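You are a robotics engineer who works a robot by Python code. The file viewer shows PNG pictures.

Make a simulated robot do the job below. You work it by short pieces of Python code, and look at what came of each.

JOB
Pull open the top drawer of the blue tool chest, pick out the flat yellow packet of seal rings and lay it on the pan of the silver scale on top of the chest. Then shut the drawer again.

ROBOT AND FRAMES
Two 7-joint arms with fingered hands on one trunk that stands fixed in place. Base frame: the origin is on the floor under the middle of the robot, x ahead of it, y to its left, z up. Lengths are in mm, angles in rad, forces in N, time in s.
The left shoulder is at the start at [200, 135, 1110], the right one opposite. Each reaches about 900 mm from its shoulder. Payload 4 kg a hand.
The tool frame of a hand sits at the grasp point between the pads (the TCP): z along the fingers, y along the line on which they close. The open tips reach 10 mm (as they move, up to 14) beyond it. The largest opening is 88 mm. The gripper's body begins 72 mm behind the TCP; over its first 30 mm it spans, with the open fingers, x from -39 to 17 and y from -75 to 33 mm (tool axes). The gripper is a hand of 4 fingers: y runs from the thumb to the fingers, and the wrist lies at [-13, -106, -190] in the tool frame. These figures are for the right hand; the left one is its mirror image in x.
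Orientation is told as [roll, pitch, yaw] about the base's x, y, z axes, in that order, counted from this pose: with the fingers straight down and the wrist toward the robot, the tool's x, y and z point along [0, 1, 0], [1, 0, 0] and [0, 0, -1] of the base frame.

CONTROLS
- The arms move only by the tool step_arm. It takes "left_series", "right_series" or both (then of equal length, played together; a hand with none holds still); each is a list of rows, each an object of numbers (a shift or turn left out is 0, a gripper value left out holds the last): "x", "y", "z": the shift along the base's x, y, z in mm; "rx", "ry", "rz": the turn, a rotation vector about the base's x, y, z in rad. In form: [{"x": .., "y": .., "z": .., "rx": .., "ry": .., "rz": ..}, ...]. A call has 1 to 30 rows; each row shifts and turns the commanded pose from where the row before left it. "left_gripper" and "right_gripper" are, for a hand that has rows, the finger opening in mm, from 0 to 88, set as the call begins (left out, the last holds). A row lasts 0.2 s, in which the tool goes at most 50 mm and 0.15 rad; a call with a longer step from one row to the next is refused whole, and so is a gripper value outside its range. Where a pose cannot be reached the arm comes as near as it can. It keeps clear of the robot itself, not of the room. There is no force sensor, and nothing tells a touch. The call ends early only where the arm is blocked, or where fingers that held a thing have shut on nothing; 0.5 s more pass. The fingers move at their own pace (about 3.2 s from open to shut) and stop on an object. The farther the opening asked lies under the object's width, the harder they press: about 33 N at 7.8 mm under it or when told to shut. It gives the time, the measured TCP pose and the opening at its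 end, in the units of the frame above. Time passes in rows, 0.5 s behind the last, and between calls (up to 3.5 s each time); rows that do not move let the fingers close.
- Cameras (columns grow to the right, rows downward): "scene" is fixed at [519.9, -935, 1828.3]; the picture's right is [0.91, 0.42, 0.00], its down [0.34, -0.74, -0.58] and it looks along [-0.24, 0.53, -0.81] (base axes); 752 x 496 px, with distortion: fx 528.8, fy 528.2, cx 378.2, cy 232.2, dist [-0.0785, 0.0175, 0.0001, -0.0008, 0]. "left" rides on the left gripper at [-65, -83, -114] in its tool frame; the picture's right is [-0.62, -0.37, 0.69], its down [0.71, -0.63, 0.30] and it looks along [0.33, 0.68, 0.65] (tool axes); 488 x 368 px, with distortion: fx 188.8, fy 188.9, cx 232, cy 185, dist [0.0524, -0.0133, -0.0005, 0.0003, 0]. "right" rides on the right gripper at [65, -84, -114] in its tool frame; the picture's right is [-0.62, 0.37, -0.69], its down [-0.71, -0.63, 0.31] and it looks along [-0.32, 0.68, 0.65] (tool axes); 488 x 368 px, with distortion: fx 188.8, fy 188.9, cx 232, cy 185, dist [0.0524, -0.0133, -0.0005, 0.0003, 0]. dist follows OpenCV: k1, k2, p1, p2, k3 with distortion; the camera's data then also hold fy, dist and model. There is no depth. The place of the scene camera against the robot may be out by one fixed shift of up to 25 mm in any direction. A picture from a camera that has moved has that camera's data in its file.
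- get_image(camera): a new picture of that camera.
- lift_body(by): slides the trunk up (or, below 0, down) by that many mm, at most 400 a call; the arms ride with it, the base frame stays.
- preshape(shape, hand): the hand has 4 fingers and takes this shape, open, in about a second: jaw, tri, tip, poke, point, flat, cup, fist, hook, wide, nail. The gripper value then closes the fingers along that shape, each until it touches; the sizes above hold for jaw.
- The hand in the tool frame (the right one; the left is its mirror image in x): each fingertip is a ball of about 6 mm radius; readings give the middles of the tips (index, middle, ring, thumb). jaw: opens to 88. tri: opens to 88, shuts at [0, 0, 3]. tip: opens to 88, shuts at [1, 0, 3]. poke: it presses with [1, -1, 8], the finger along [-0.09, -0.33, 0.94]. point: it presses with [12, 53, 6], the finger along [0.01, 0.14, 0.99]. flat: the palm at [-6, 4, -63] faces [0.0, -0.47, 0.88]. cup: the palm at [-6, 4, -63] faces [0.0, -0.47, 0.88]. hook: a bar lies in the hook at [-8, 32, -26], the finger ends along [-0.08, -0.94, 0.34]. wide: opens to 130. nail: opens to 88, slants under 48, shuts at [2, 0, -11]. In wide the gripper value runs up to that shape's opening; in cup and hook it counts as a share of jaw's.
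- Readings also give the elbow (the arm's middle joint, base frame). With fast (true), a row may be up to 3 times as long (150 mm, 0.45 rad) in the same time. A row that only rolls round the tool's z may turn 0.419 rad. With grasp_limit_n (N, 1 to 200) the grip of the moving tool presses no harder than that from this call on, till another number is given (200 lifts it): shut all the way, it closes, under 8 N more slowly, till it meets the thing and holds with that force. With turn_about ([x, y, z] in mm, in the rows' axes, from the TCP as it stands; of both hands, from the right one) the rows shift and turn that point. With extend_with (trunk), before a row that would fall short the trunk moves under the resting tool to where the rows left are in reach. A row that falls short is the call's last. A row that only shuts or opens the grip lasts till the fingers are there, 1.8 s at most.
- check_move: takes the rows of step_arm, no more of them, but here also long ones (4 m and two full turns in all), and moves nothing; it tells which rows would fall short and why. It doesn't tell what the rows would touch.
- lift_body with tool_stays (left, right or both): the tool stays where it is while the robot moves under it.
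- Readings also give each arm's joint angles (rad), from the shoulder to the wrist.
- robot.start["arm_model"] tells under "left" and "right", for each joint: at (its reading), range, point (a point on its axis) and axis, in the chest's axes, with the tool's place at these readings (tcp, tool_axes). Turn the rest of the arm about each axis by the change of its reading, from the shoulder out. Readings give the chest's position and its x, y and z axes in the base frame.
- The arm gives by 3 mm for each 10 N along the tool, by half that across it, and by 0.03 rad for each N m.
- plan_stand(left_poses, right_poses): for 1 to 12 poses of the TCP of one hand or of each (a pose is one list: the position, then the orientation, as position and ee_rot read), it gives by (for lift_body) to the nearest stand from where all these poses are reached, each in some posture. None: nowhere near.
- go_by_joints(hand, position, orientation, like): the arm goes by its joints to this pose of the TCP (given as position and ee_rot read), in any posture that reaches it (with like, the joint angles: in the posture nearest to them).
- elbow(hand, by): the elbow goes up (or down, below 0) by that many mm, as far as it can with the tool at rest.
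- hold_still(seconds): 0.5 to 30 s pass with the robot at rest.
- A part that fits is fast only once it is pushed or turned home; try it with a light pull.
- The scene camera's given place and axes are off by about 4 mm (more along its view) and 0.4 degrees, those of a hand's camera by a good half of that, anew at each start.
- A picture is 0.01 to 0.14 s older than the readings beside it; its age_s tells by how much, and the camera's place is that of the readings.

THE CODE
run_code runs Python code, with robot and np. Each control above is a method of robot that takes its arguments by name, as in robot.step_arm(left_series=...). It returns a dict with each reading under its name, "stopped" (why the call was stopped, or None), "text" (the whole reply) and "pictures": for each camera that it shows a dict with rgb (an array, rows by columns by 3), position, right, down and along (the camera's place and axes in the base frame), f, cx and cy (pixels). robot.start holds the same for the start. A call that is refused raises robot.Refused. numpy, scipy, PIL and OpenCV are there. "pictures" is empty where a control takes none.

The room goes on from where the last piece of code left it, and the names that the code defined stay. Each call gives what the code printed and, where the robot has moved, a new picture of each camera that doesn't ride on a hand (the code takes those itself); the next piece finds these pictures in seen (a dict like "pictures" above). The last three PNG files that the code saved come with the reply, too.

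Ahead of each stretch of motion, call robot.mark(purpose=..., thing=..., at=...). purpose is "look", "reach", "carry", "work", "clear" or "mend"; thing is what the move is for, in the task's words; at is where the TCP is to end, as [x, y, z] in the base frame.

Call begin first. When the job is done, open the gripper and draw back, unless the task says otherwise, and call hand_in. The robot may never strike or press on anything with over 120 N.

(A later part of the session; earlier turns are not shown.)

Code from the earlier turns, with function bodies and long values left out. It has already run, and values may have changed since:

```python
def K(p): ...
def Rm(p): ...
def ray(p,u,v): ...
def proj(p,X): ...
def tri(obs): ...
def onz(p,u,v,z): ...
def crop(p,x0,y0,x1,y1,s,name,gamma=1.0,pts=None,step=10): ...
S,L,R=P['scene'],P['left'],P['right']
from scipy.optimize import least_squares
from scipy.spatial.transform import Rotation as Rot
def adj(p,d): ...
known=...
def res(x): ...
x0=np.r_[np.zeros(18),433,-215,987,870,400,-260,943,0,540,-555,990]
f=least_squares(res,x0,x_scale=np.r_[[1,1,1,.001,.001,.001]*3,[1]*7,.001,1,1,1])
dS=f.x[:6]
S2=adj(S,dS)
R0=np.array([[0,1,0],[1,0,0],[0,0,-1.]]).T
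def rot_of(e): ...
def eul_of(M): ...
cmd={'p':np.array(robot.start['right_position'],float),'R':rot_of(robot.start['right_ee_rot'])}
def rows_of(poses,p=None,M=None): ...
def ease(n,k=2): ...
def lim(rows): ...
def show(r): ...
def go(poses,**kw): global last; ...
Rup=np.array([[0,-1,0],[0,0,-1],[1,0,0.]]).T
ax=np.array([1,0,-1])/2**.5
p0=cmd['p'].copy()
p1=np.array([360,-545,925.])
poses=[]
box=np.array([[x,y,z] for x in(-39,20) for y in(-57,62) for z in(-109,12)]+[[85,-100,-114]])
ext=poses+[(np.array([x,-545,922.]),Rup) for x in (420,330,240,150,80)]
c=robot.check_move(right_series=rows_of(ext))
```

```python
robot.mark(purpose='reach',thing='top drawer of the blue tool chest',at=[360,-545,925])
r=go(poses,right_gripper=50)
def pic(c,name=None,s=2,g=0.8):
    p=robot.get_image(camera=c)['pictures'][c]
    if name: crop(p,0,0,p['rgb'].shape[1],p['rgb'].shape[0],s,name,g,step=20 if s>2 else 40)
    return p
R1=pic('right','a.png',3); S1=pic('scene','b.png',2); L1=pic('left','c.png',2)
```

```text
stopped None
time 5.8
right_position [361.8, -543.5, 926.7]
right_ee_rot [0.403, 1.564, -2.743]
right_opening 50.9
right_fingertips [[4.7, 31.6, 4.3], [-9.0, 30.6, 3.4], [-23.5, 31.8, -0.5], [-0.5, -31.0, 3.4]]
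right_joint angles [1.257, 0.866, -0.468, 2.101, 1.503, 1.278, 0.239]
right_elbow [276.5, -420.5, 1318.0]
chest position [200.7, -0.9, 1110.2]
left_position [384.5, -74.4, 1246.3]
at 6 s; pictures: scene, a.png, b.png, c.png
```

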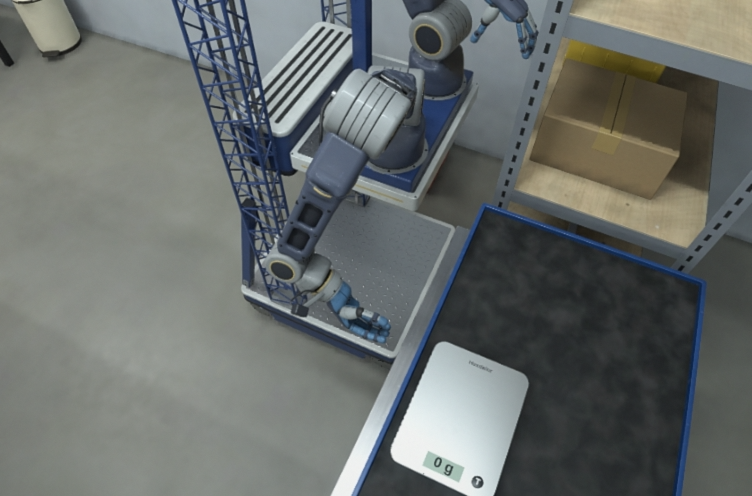

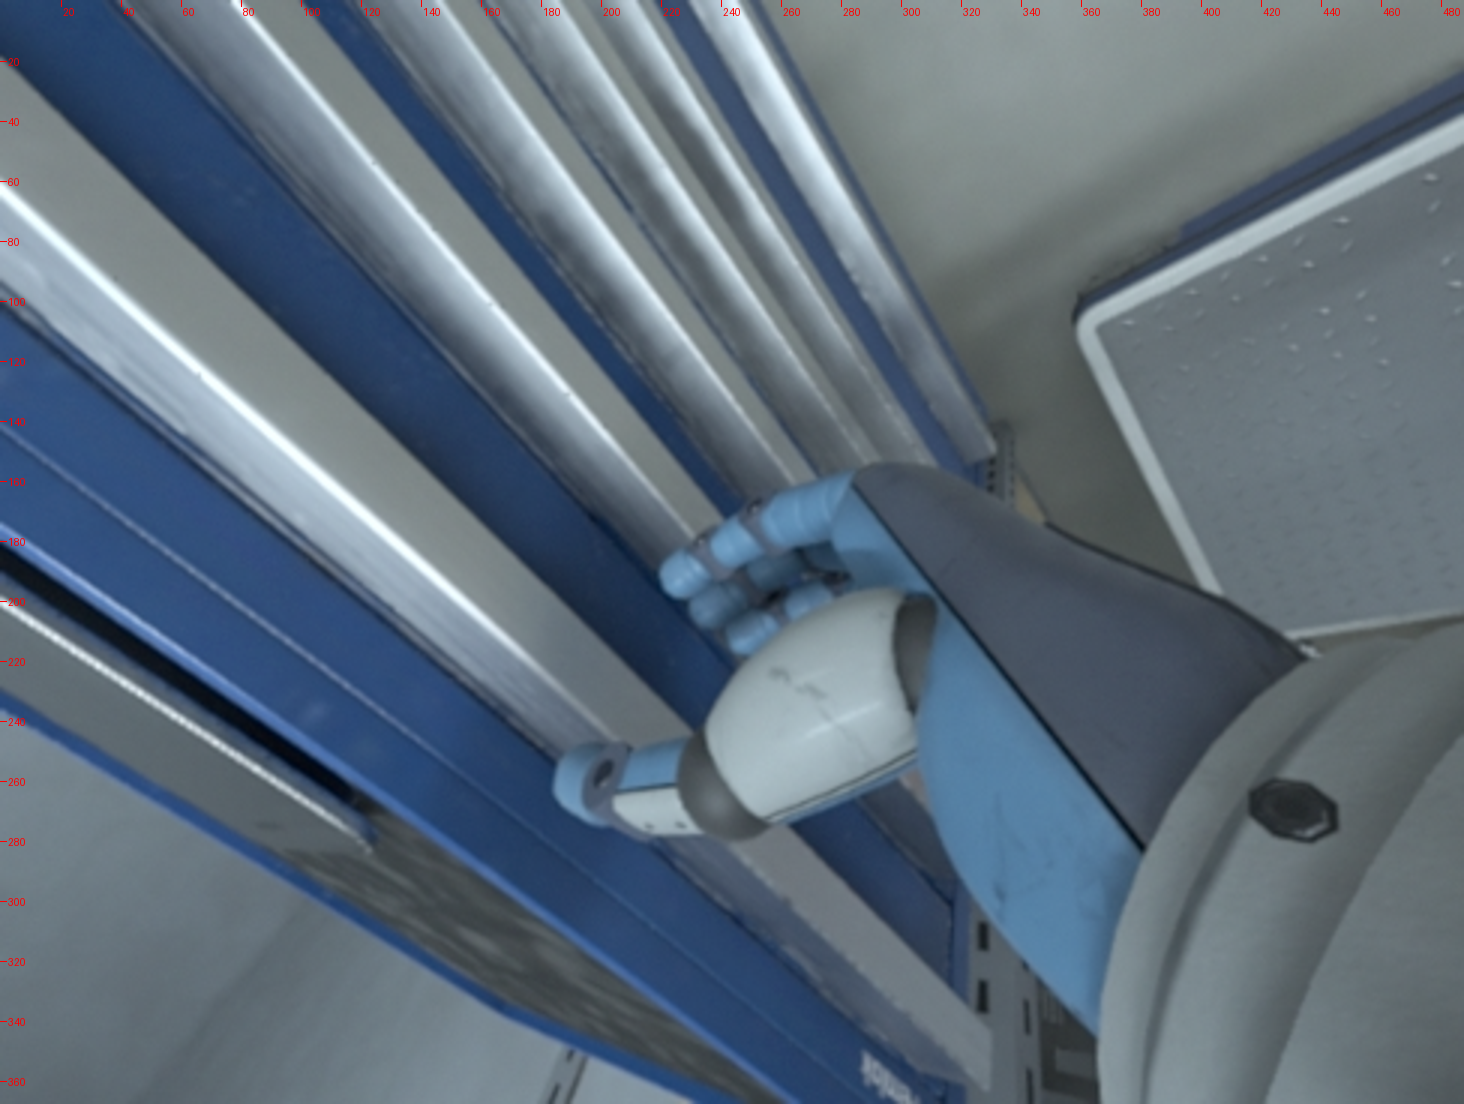

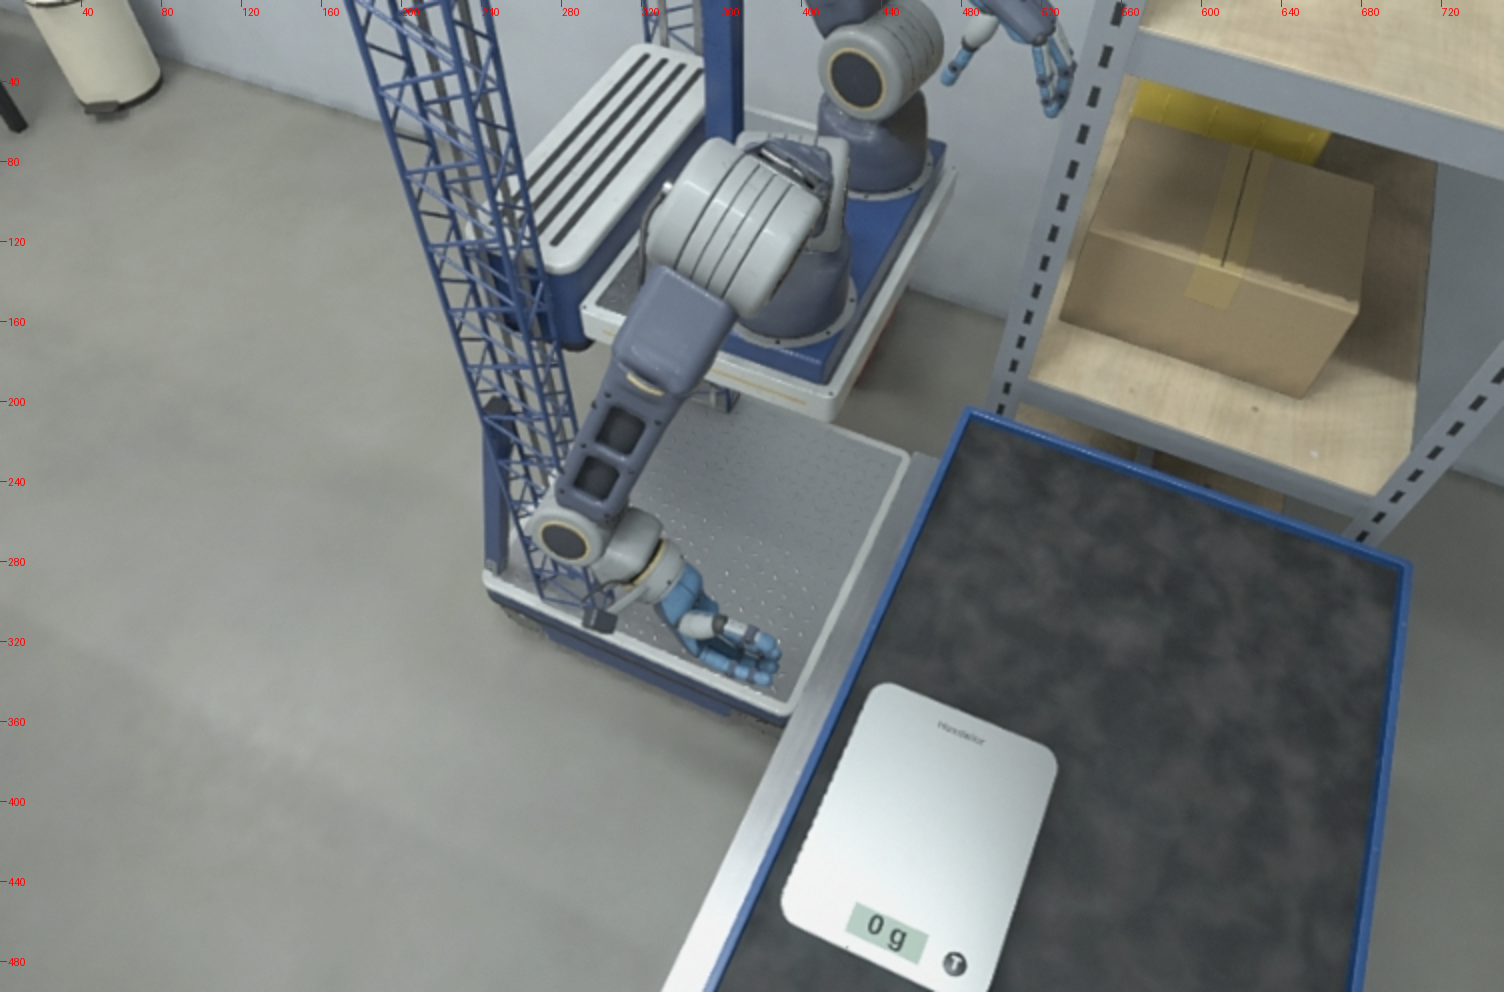

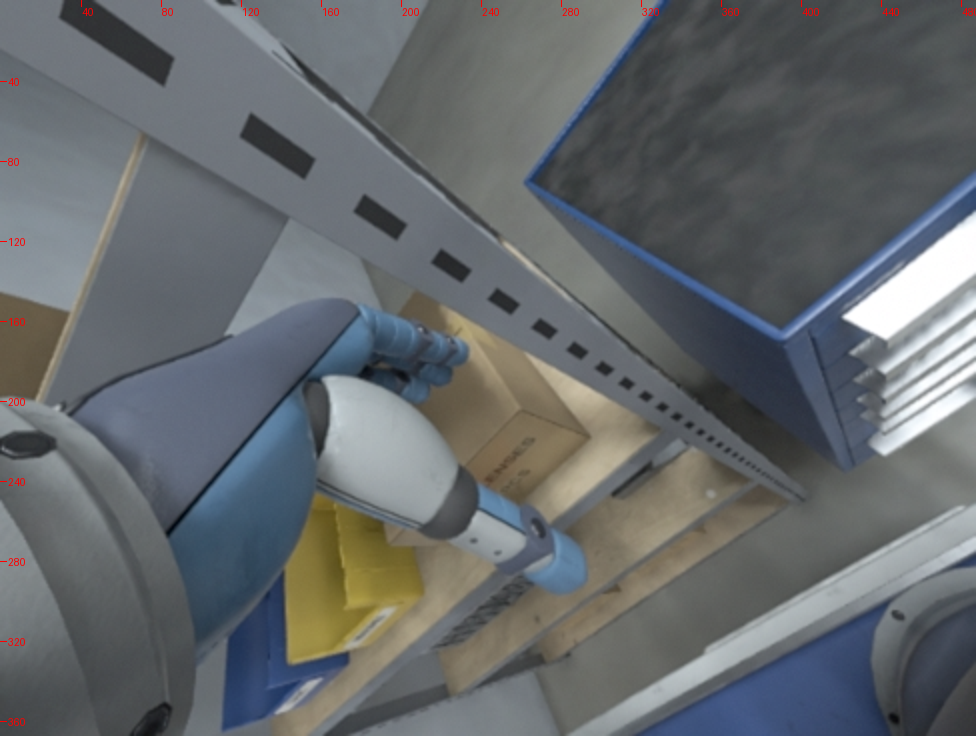

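```python
def onx(p,u,v,x):
    o,d=ray(p,u,v);return (o+d*(x-o[0])/d[0]).round(1)
print(R1['position'])
c3=lambda a,b:(a/3-.5,b/3-.5)
for x in (402,406):
  print('x',x)
  print(' top front',[onx(R1,*c3(*q),x) for q in[(0,187),(200,368),(400,547),(990,1090)]])
  print(' lip bottom',[onx(R1,*c3(*q),x) for q in[(0,57),(300,350),(600,637),(990,1030)]])
  print(' plate back',[onx(R1,*c3(*q),x+34.5) for q in[(0,292),(300,535),(500,700)]])
  print(' drawer top',[onx(R1,*c3(*q),x+34.5) for q in[(0,425),(300,648)]])
  print(' rim',[onx(R1,*c3(*q),x+34.5) for q in[(0,527),(300,743)]])
  print(' rail2 top front',[onx(R1,*c3(*q),x) for q in[(236,0),(490,303),(680,525)]])
  print(' scale top edge',[onx(R1,*c3(*q),x+57) for q in[(0,600),(300,800)]])
  print(' scale bottom edge',[onx(R1,*c3(*q),x+57) for q in[(0,582),(300,782)]])
M=rot_of(r['right_ee_rot']);tips=np.array(r['right_position'])+np.array(r['right_fingertips'])@M.T
print(tips)
crop(R1,160,150,290,300,7,'a.png',0.8,proj(R1,tips))
crop(S1,330,290,430,370,9,'b.png',0.8,proj(S2,tips))
```

```text
[ 247.1 -607.  1009.5]
x 402
 top front [array([ 402. , -710.9,  930.6]), array([ 402. , -666.6,  931. ]), array([ 402. , -609.2,  931.2]), array([ 402. , -271.9,  930.1])]
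 lip bottom [array([ 402. , -736.8,  908.6]), array([ 402. , -661.8,  908.8]), array([ 402. , -547.2,  907.5]), array([ 402. , -271.8,  908.2])]
 plate back [array([ 436.5, -710.9,  932.9]), array([ 436.5, -629.7,  931.5]), array([ 436.5, -551.4,  930.5])]
 drawer top [array([ 436.5, -684.2,  955.9]), array([ 436.5, -606.1,  955.2])]
 rim [array([ 436.5, -665.4,  972. ]), array([ 436.5, -587.9,  973.1])]
 rail2 top front [array([ 402. , -750.4,  839. ]), array([ 402. , -651.4,  841. ]), array([ 402. , -545.4,  841.4])]
 scale top edge [array([ 459. , -658.1,  979.6]), array([ 459. , -574.2,  979.9])]
 scale bottom edge [array([ 459. , -661.6,  976.7]), array([ 459. , -577.8,  976.4])]
x 406
 top front [array([ 406. , -713.6,  928.6]), array([ 406. , -668.1,  928.9]), array([ 406. , -609.3,  929.2]), array([ 406. , -263.2,  928. ])]
 lip bottom [array([ 406. , -740.1,  906. ]), array([ 406. , -663.2,  906.2]), array([ 406. , -545.7,  904.9]), array([ 406. , -263.1,  905.5])]
 plate back [array([ 440.5, -713.1,  931.3]), array([ 440.5, -630.2,  929.9]), array([ 440.5, -550.3,  928.9])]
 drawer top [array([ 440.5, -685.8,  954.8]), array([ 440.5, -606. ,  954. ])]
 rim [array([ 440.5, -666.6,  971.2]), array([ 440.5, -587.5,  972.3])]
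 rail2 top front [array([ 406. , -754.1,  834.6]), array([ 406. , -652.6,  836.7]), array([ 406. , -543.8,  837.1])]
 scale top edge [array([ 463. , -659.1,  979. ]), array([ 463. , -573.6,  979.3])]
 scale bottom edge [array([ 463. , -662.6,  976.1]), array([ 463. , -577.2,  975.8])]
[[ 365.8813 -548.3023  895.0864]
 [ 365.0478 -534.5958  896.0555]
 [ 361.2042 -520.082   894.8412]
 [ 365.3963 -542.9332  957.6767]]
at 6 s; pictures: a.png, b.png
```

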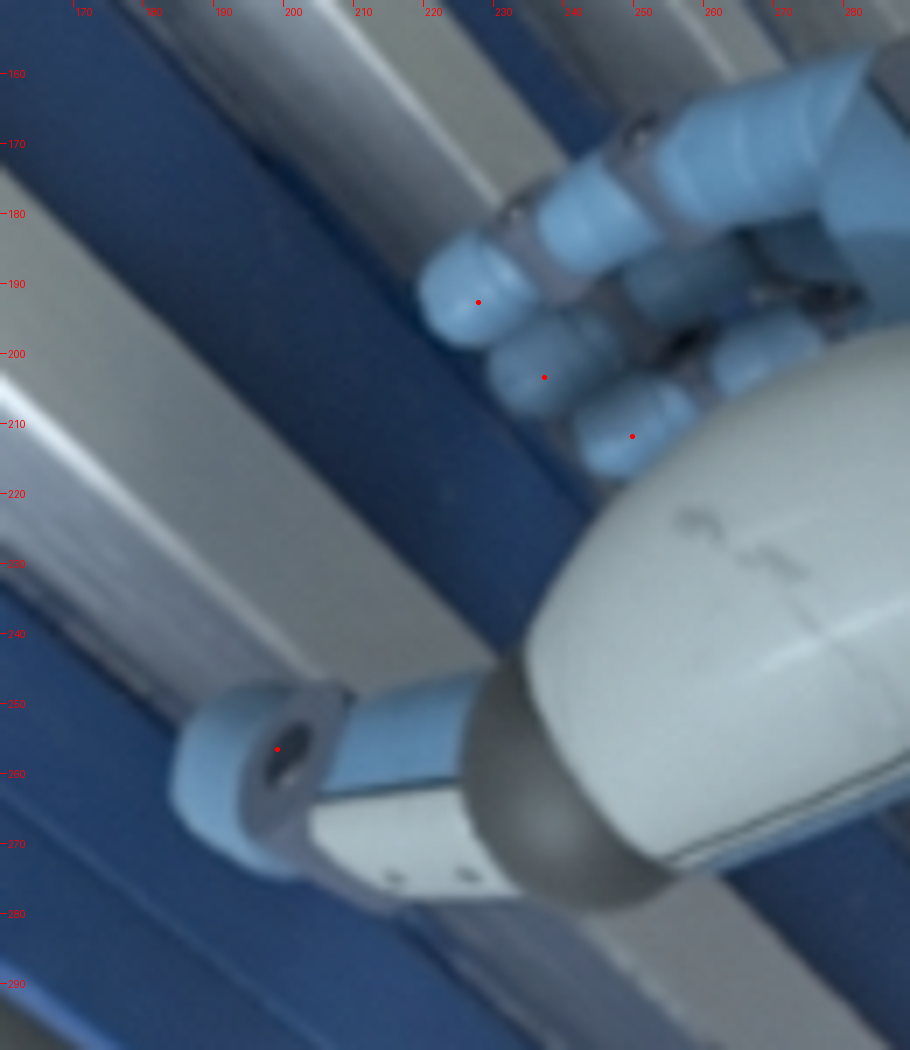

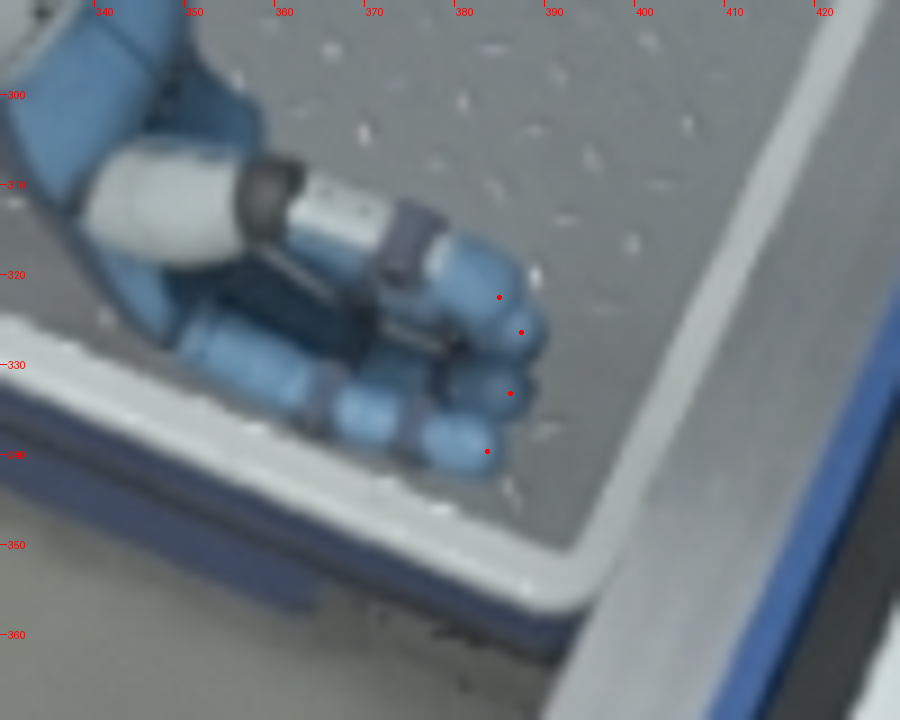

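```python
robot.mark(purpose='reach',thing='top drawer of the blue tool chest',at=[421,-544,919])
poses=[(np.array([x,-545,z]),Rup) for x,z in[(370,921),(388,918),(404,917.5),(414,917.5),(419.5,917.5)]]
r=go(poses)
R2=pic('right')
r=go([(cmd['p'],Rup)],right_gripper=0)
R3=pic('right','a.png',3); S3=pic('scene')
crop(R2,140,140,300,310,6,'b.png',0.8)
crop(S3,330,290,450,380,8,'c.png',0.8)
```

```text
stopped None
time 8.0
right_position [420.8, -544.5, 919.1]
right_ee_rot [0.373, 1.563, -2.774]
right_opening 50.9
right_fingertips [[4.7, 31.6, 4.3], [-9.0, 30.6, 3.4], [-23.5, 31.8, -0.5], [-0.5, -31.0, 3.4]]
right_joint angles [1.164, 0.869, -0.4, 2.096, 1.613, 1.201, 0.276]
right_elbow [304.4, -413.0, 1313.8]
chest position [200.8, -0.9, 1110.1]
left_position [384.6, -74.4, 1246.3]
stopped None
time 10.5
right_position [422.2, -543.6, 920.2]
right_ee_rot [2.658, 1.559, -0.486]
right_opening 6.6
right_fingertips [[4.1, 8.2, 1.2], [-9.1, 2.5, 0.7], [-22.8, 6.9, -1.0], [0.1, -10.3, 2.8]]
right_joint angles [1.169, 0.874, -0.393, 2.094, 1.621, 1.213, 0.264]
right_elbow [306.3, -415.6, 1315.3]
chest position [200.9, -0.9, 1110.1]
left_position [384.7, -74.4, 1246.2]
at 10 s; pictures: scene, a.png, b.png, c.png
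```

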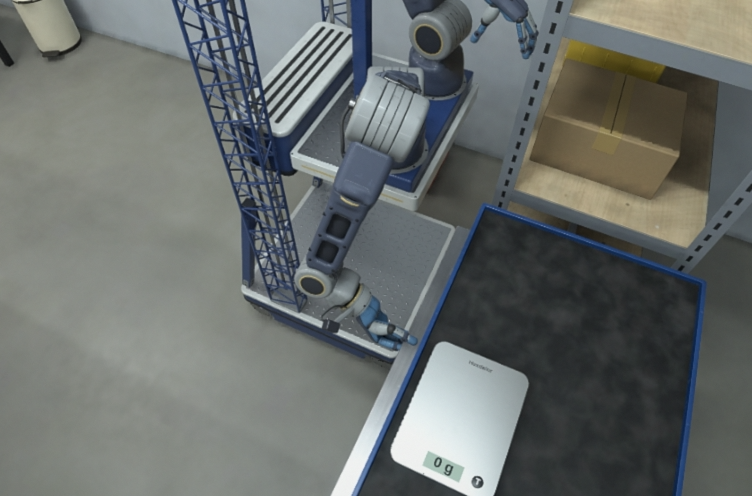

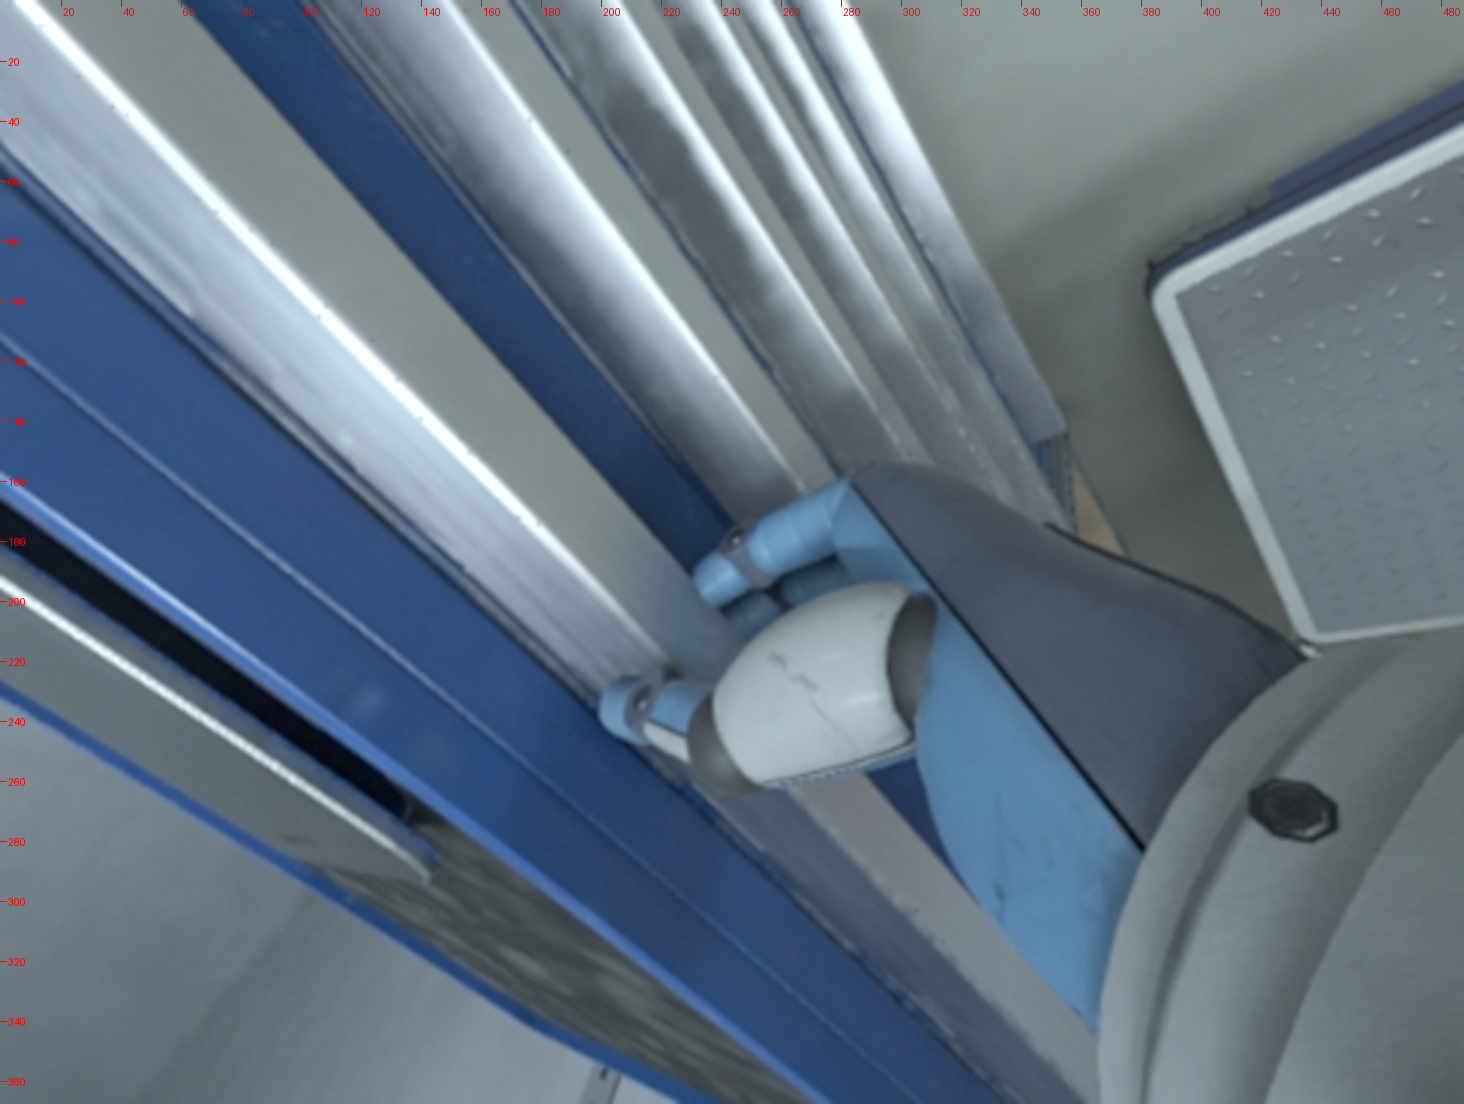

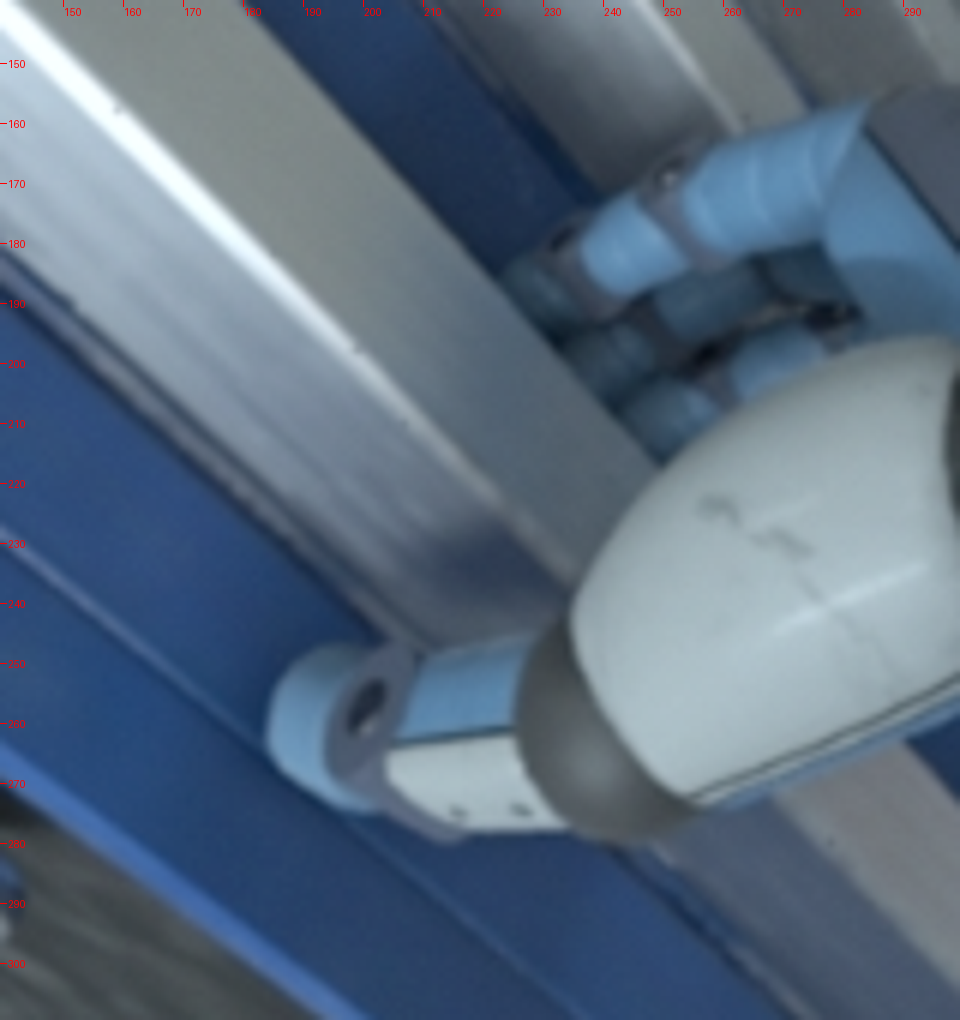

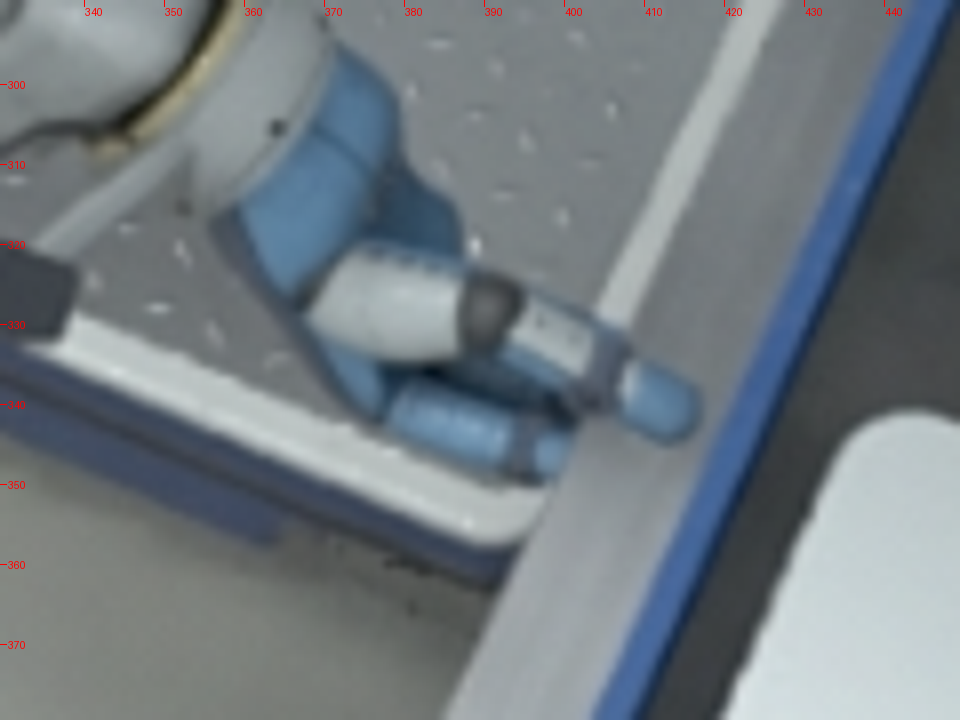

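```python
robot.mark(purpose='work',thing='top drawer of the blue tool chest',at=[201,-544,919])
st=np.array([3,5,8,11,14,16,18,18,18,18,18,18,17,15,11,8,4]);print(st.sum())
p0=cmd['p'].copy()
r=go([(p0+[-s,0,0],Rup) for s in np.cumsum(st)])
R4=pic('right','a.png',3); S4=pic('scene','b.png',2); L4=pic('left','c.png',2)
```

```text
220
stopped None
time 14.4
right_position [202.5, -544.4, 919.4]
right_ee_rot [3.026, 1.549, -0.122]
right_opening 5.7
right_fingertips [[5.0, 8.7, 1.7], [-5.9, 2.6, 0.8], [-22.8, 6.9, -1.0], [1.3, -11.2, 2.2]]
right_joint angles [1.569, 0.986, -0.579, 1.937, 1.255, 1.489, 0.131]
right_elbow [180.5, -454.0, 1283.2]
chest position [200.6, -0.9, 1110.6]
left_position [384.4, -74.4, 1246.2]
at 14 s; pictures: scene, a.png, b.png, c.png
```

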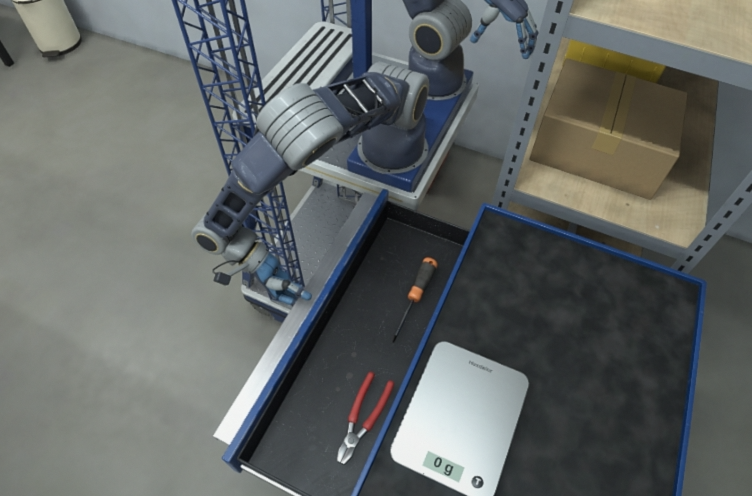

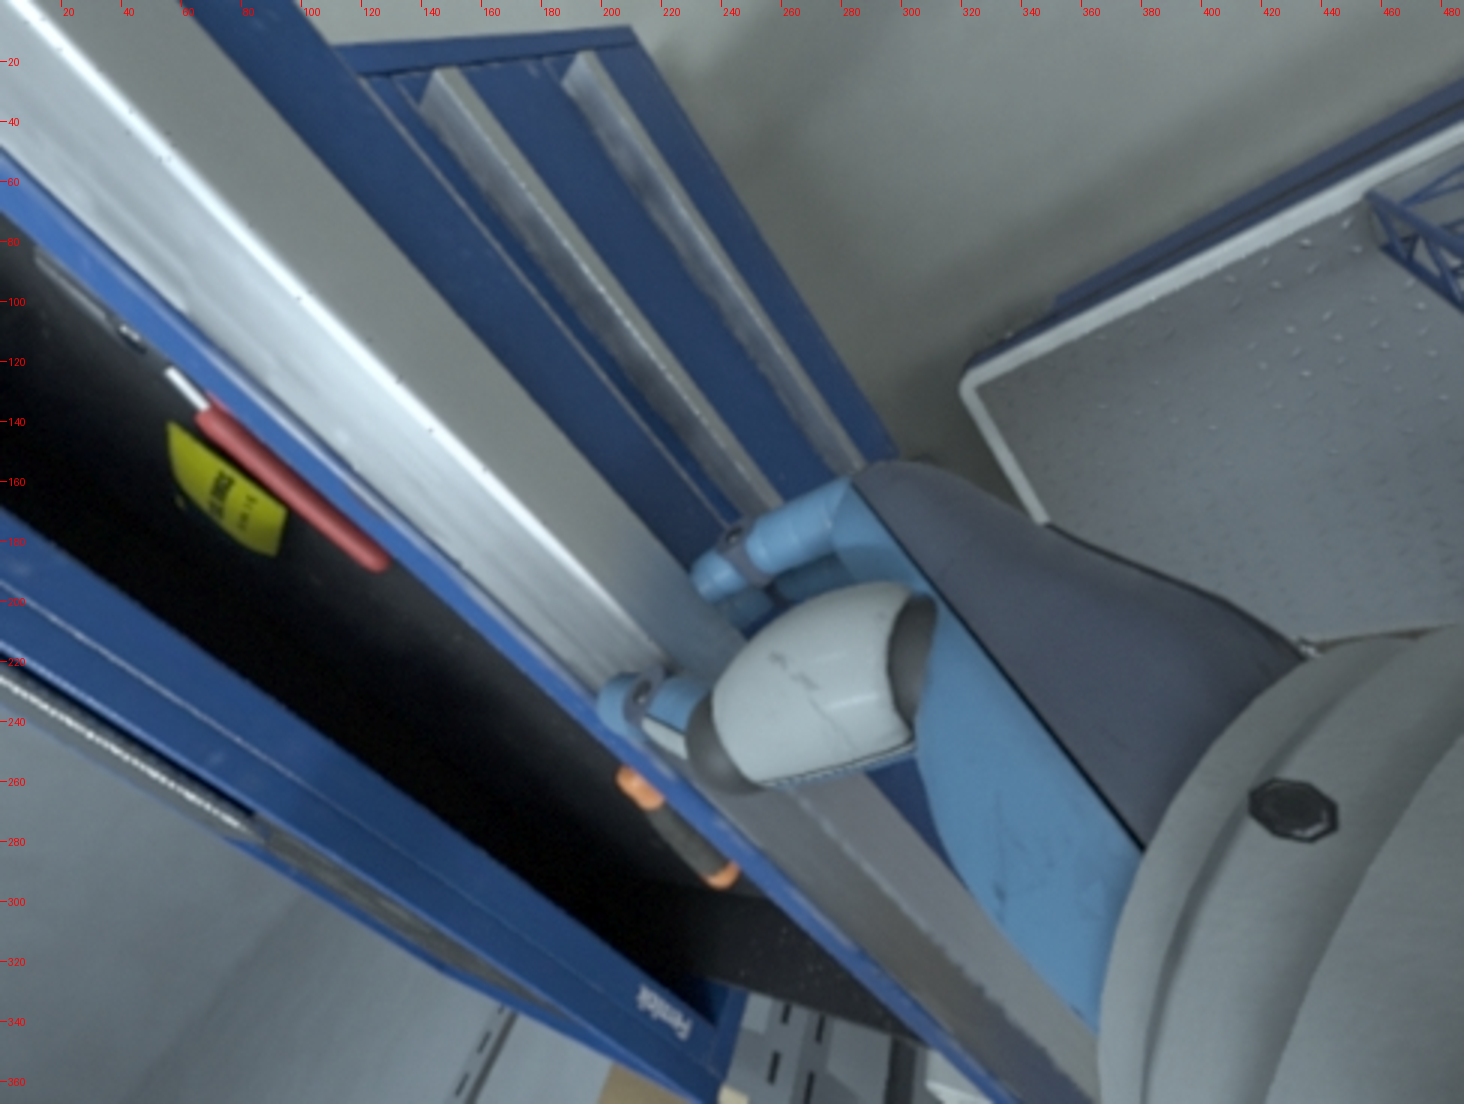

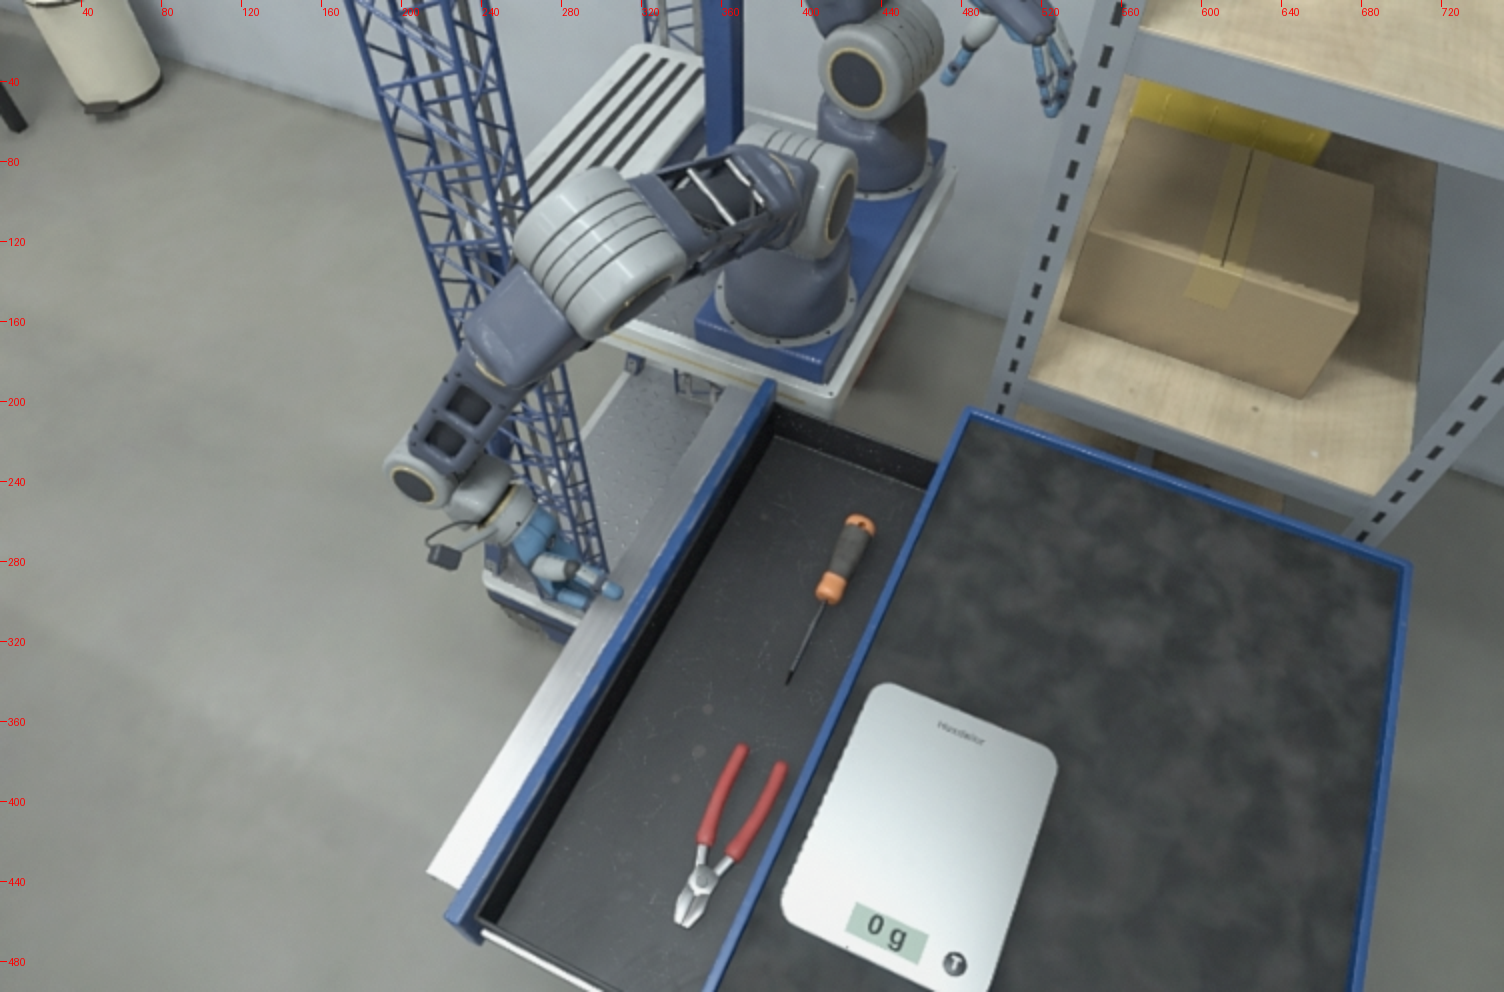

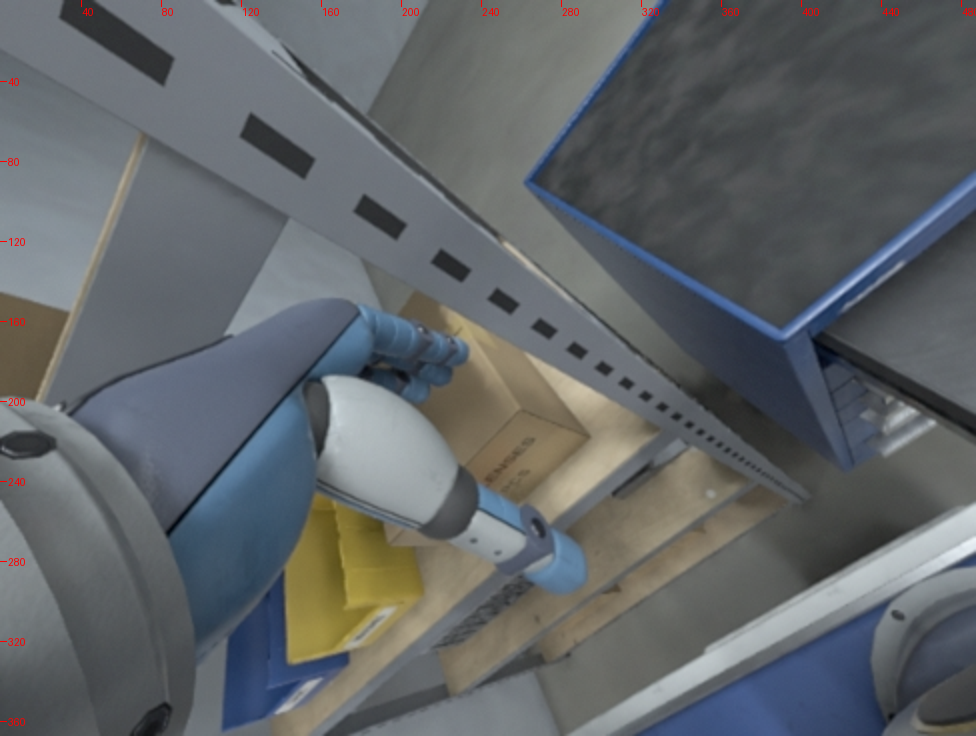

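```python
print('plier handle end',tri([(R4,*c3(378,560)),(S2,390,384)]))
print('screwdriver collar',tri([(R4,*c3(640,787)),(S2,415,293.5)]))
for z in (875,880,890):
    print(z,[onz(R4,*c3(*q),z) for q in[(168,423),(177,480),(275,555),(287,508),(180,502)]])
print('floor corner',onz(S2,387,217,878),onz(S2,462,245,878),'side top',onz(S2,388,201,930),onz(S2,468,231,930),'front top',onz(S2,382,189.5,954),onz(S2,388,191,954),onz(S2,222,458,954),onz(S2,231,462,954))
crop(R4,40,125,115,200,13,'a.png',0.6)
c=robot.check_move(right_series=[dict(x=-50),dict(x=-50),dict(x=-50),dict(x=-30)]); print(c['text'])
```

```text
plier handle end (array([ 407.7, -612.7,  862.5]), [1.1, 1.1])
screwdriver collar (array([ 378.8, -420. ,  872.4]), [1.1, 1.1])
875 [array([ 414.5, -715.6,  875. ]), array([ 464.8, -706.5,  875. ]), array([ 460.1, -650.2,  875. ]), array([ 400.9, -657.3,  875. ]), array([ 488.5, -702.5,  875. ])]
880 [array([ 401.4, -711.3,  880. ]), array([ 449.8, -702.6,  880. ]), array([ 445.3, -648.5,  880. ]), array([ 388.4, -655.3,  880. ]), array([ 472.6, -698.8,  880. ])]
890 [array([ 375.4, -702.7,  890. ]), array([ 419.7, -694.8,  890. ]), array([ 415.6, -645.1,  890. ]), array([ 363.5, -651.4,  890. ]), array([ 440.7, -691.2,  890. ])]
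floor corner [ 247.4 -266.2  878. ] [ 426.7 -268.   878. ] side top [ 247. -262.  930.] [ 431.9 -265.8  930. ] front top [ 229.8 -256.3  954. ] [ 243.2 -254.7  954. ] [ 228.9 -864.   954. ] [ 245.  -862.9  954. ]
every row is in reach
right fingertips at the last pose, as now bent (base frame): [[22.0, -549.0, 910.0], [21.0, -538.0, 916.0], [19.0, -521.0, 912.0], [22.0, -545.0, 930.0]]
at 14 s; pictures: scene, a.png
```

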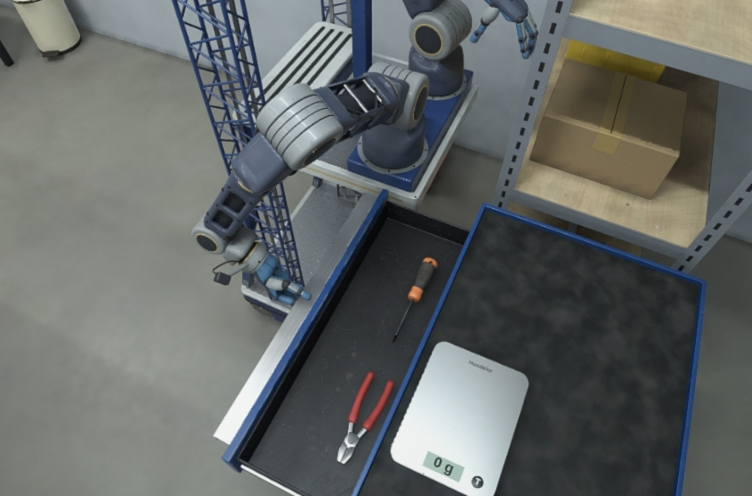

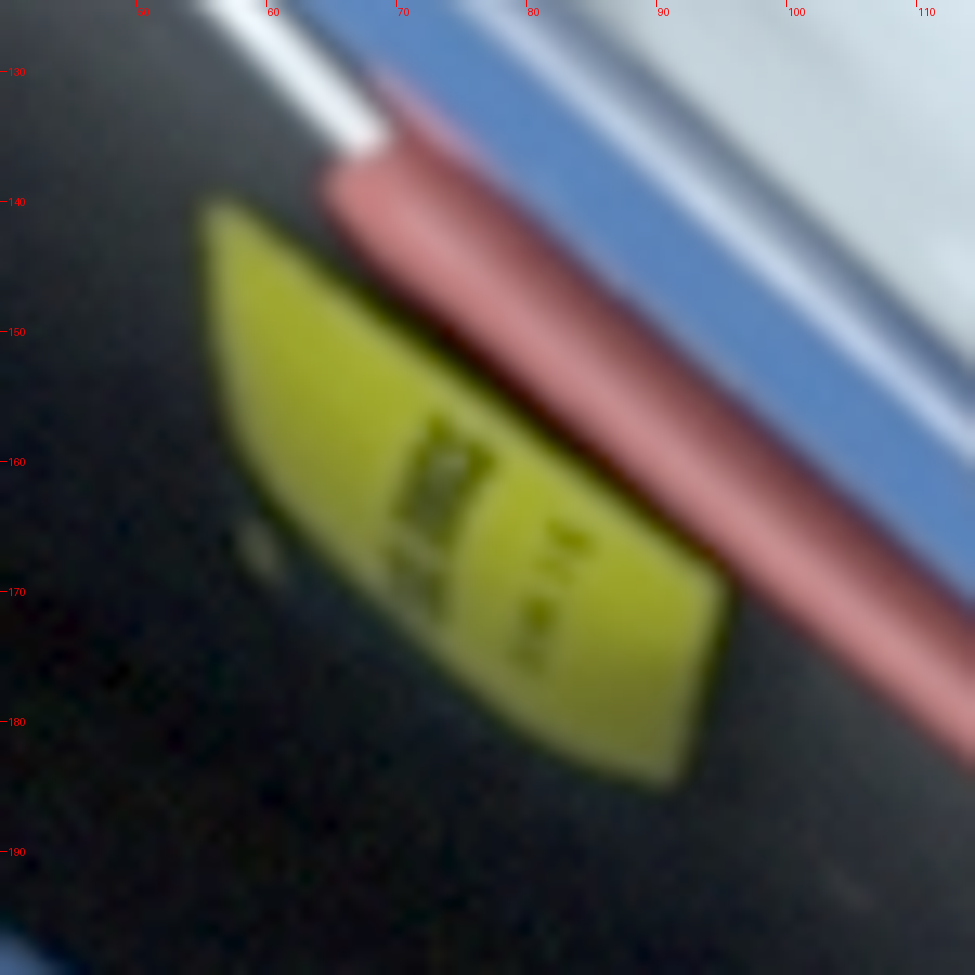

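```python
robot.mark(purpose='work',thing='top drawer of the blue tool chest',at=[106,-544,919])
st=np.array([4,8,12,14,14,13,11,9,6,4]);print(st.sum())
p0=cmd['p'].copy()
r=go([(p0+[-s,0,0],Rup) for s in np.cumsum(st)]); print(cmd['p'])
R5=pic('right','a.png',3); S5=pic('scene','b.png',2)
crop(S5,280,360,420,480,8,'c.png',0.7)
```

```text
95
stopped None
time 16.8
right_position [106.2, -543.1, 920.2]
right_ee_rot [2.942, 1.548, -0.204]
right_opening 5.6
right_fingertips [[5.0, 8.7, 1.7], [-5.9, 2.6, 0.8], [-22.8, 6.9, -1.0], [1.3, -11.2, 2.2]]
right_joint angles [1.744, 1.07, -0.639, 1.744, 1.145, 1.62, 0.122]
right_elbow [120.1, -458.4, 1256.8]
chest position [200.5, -0.9, 1110.1]
left_position [384.3, -74.4, 1246.3]
[ 104.5 -545.   917.5]
at 17 s; pictures: scene, a.png, b.png, c.png
```

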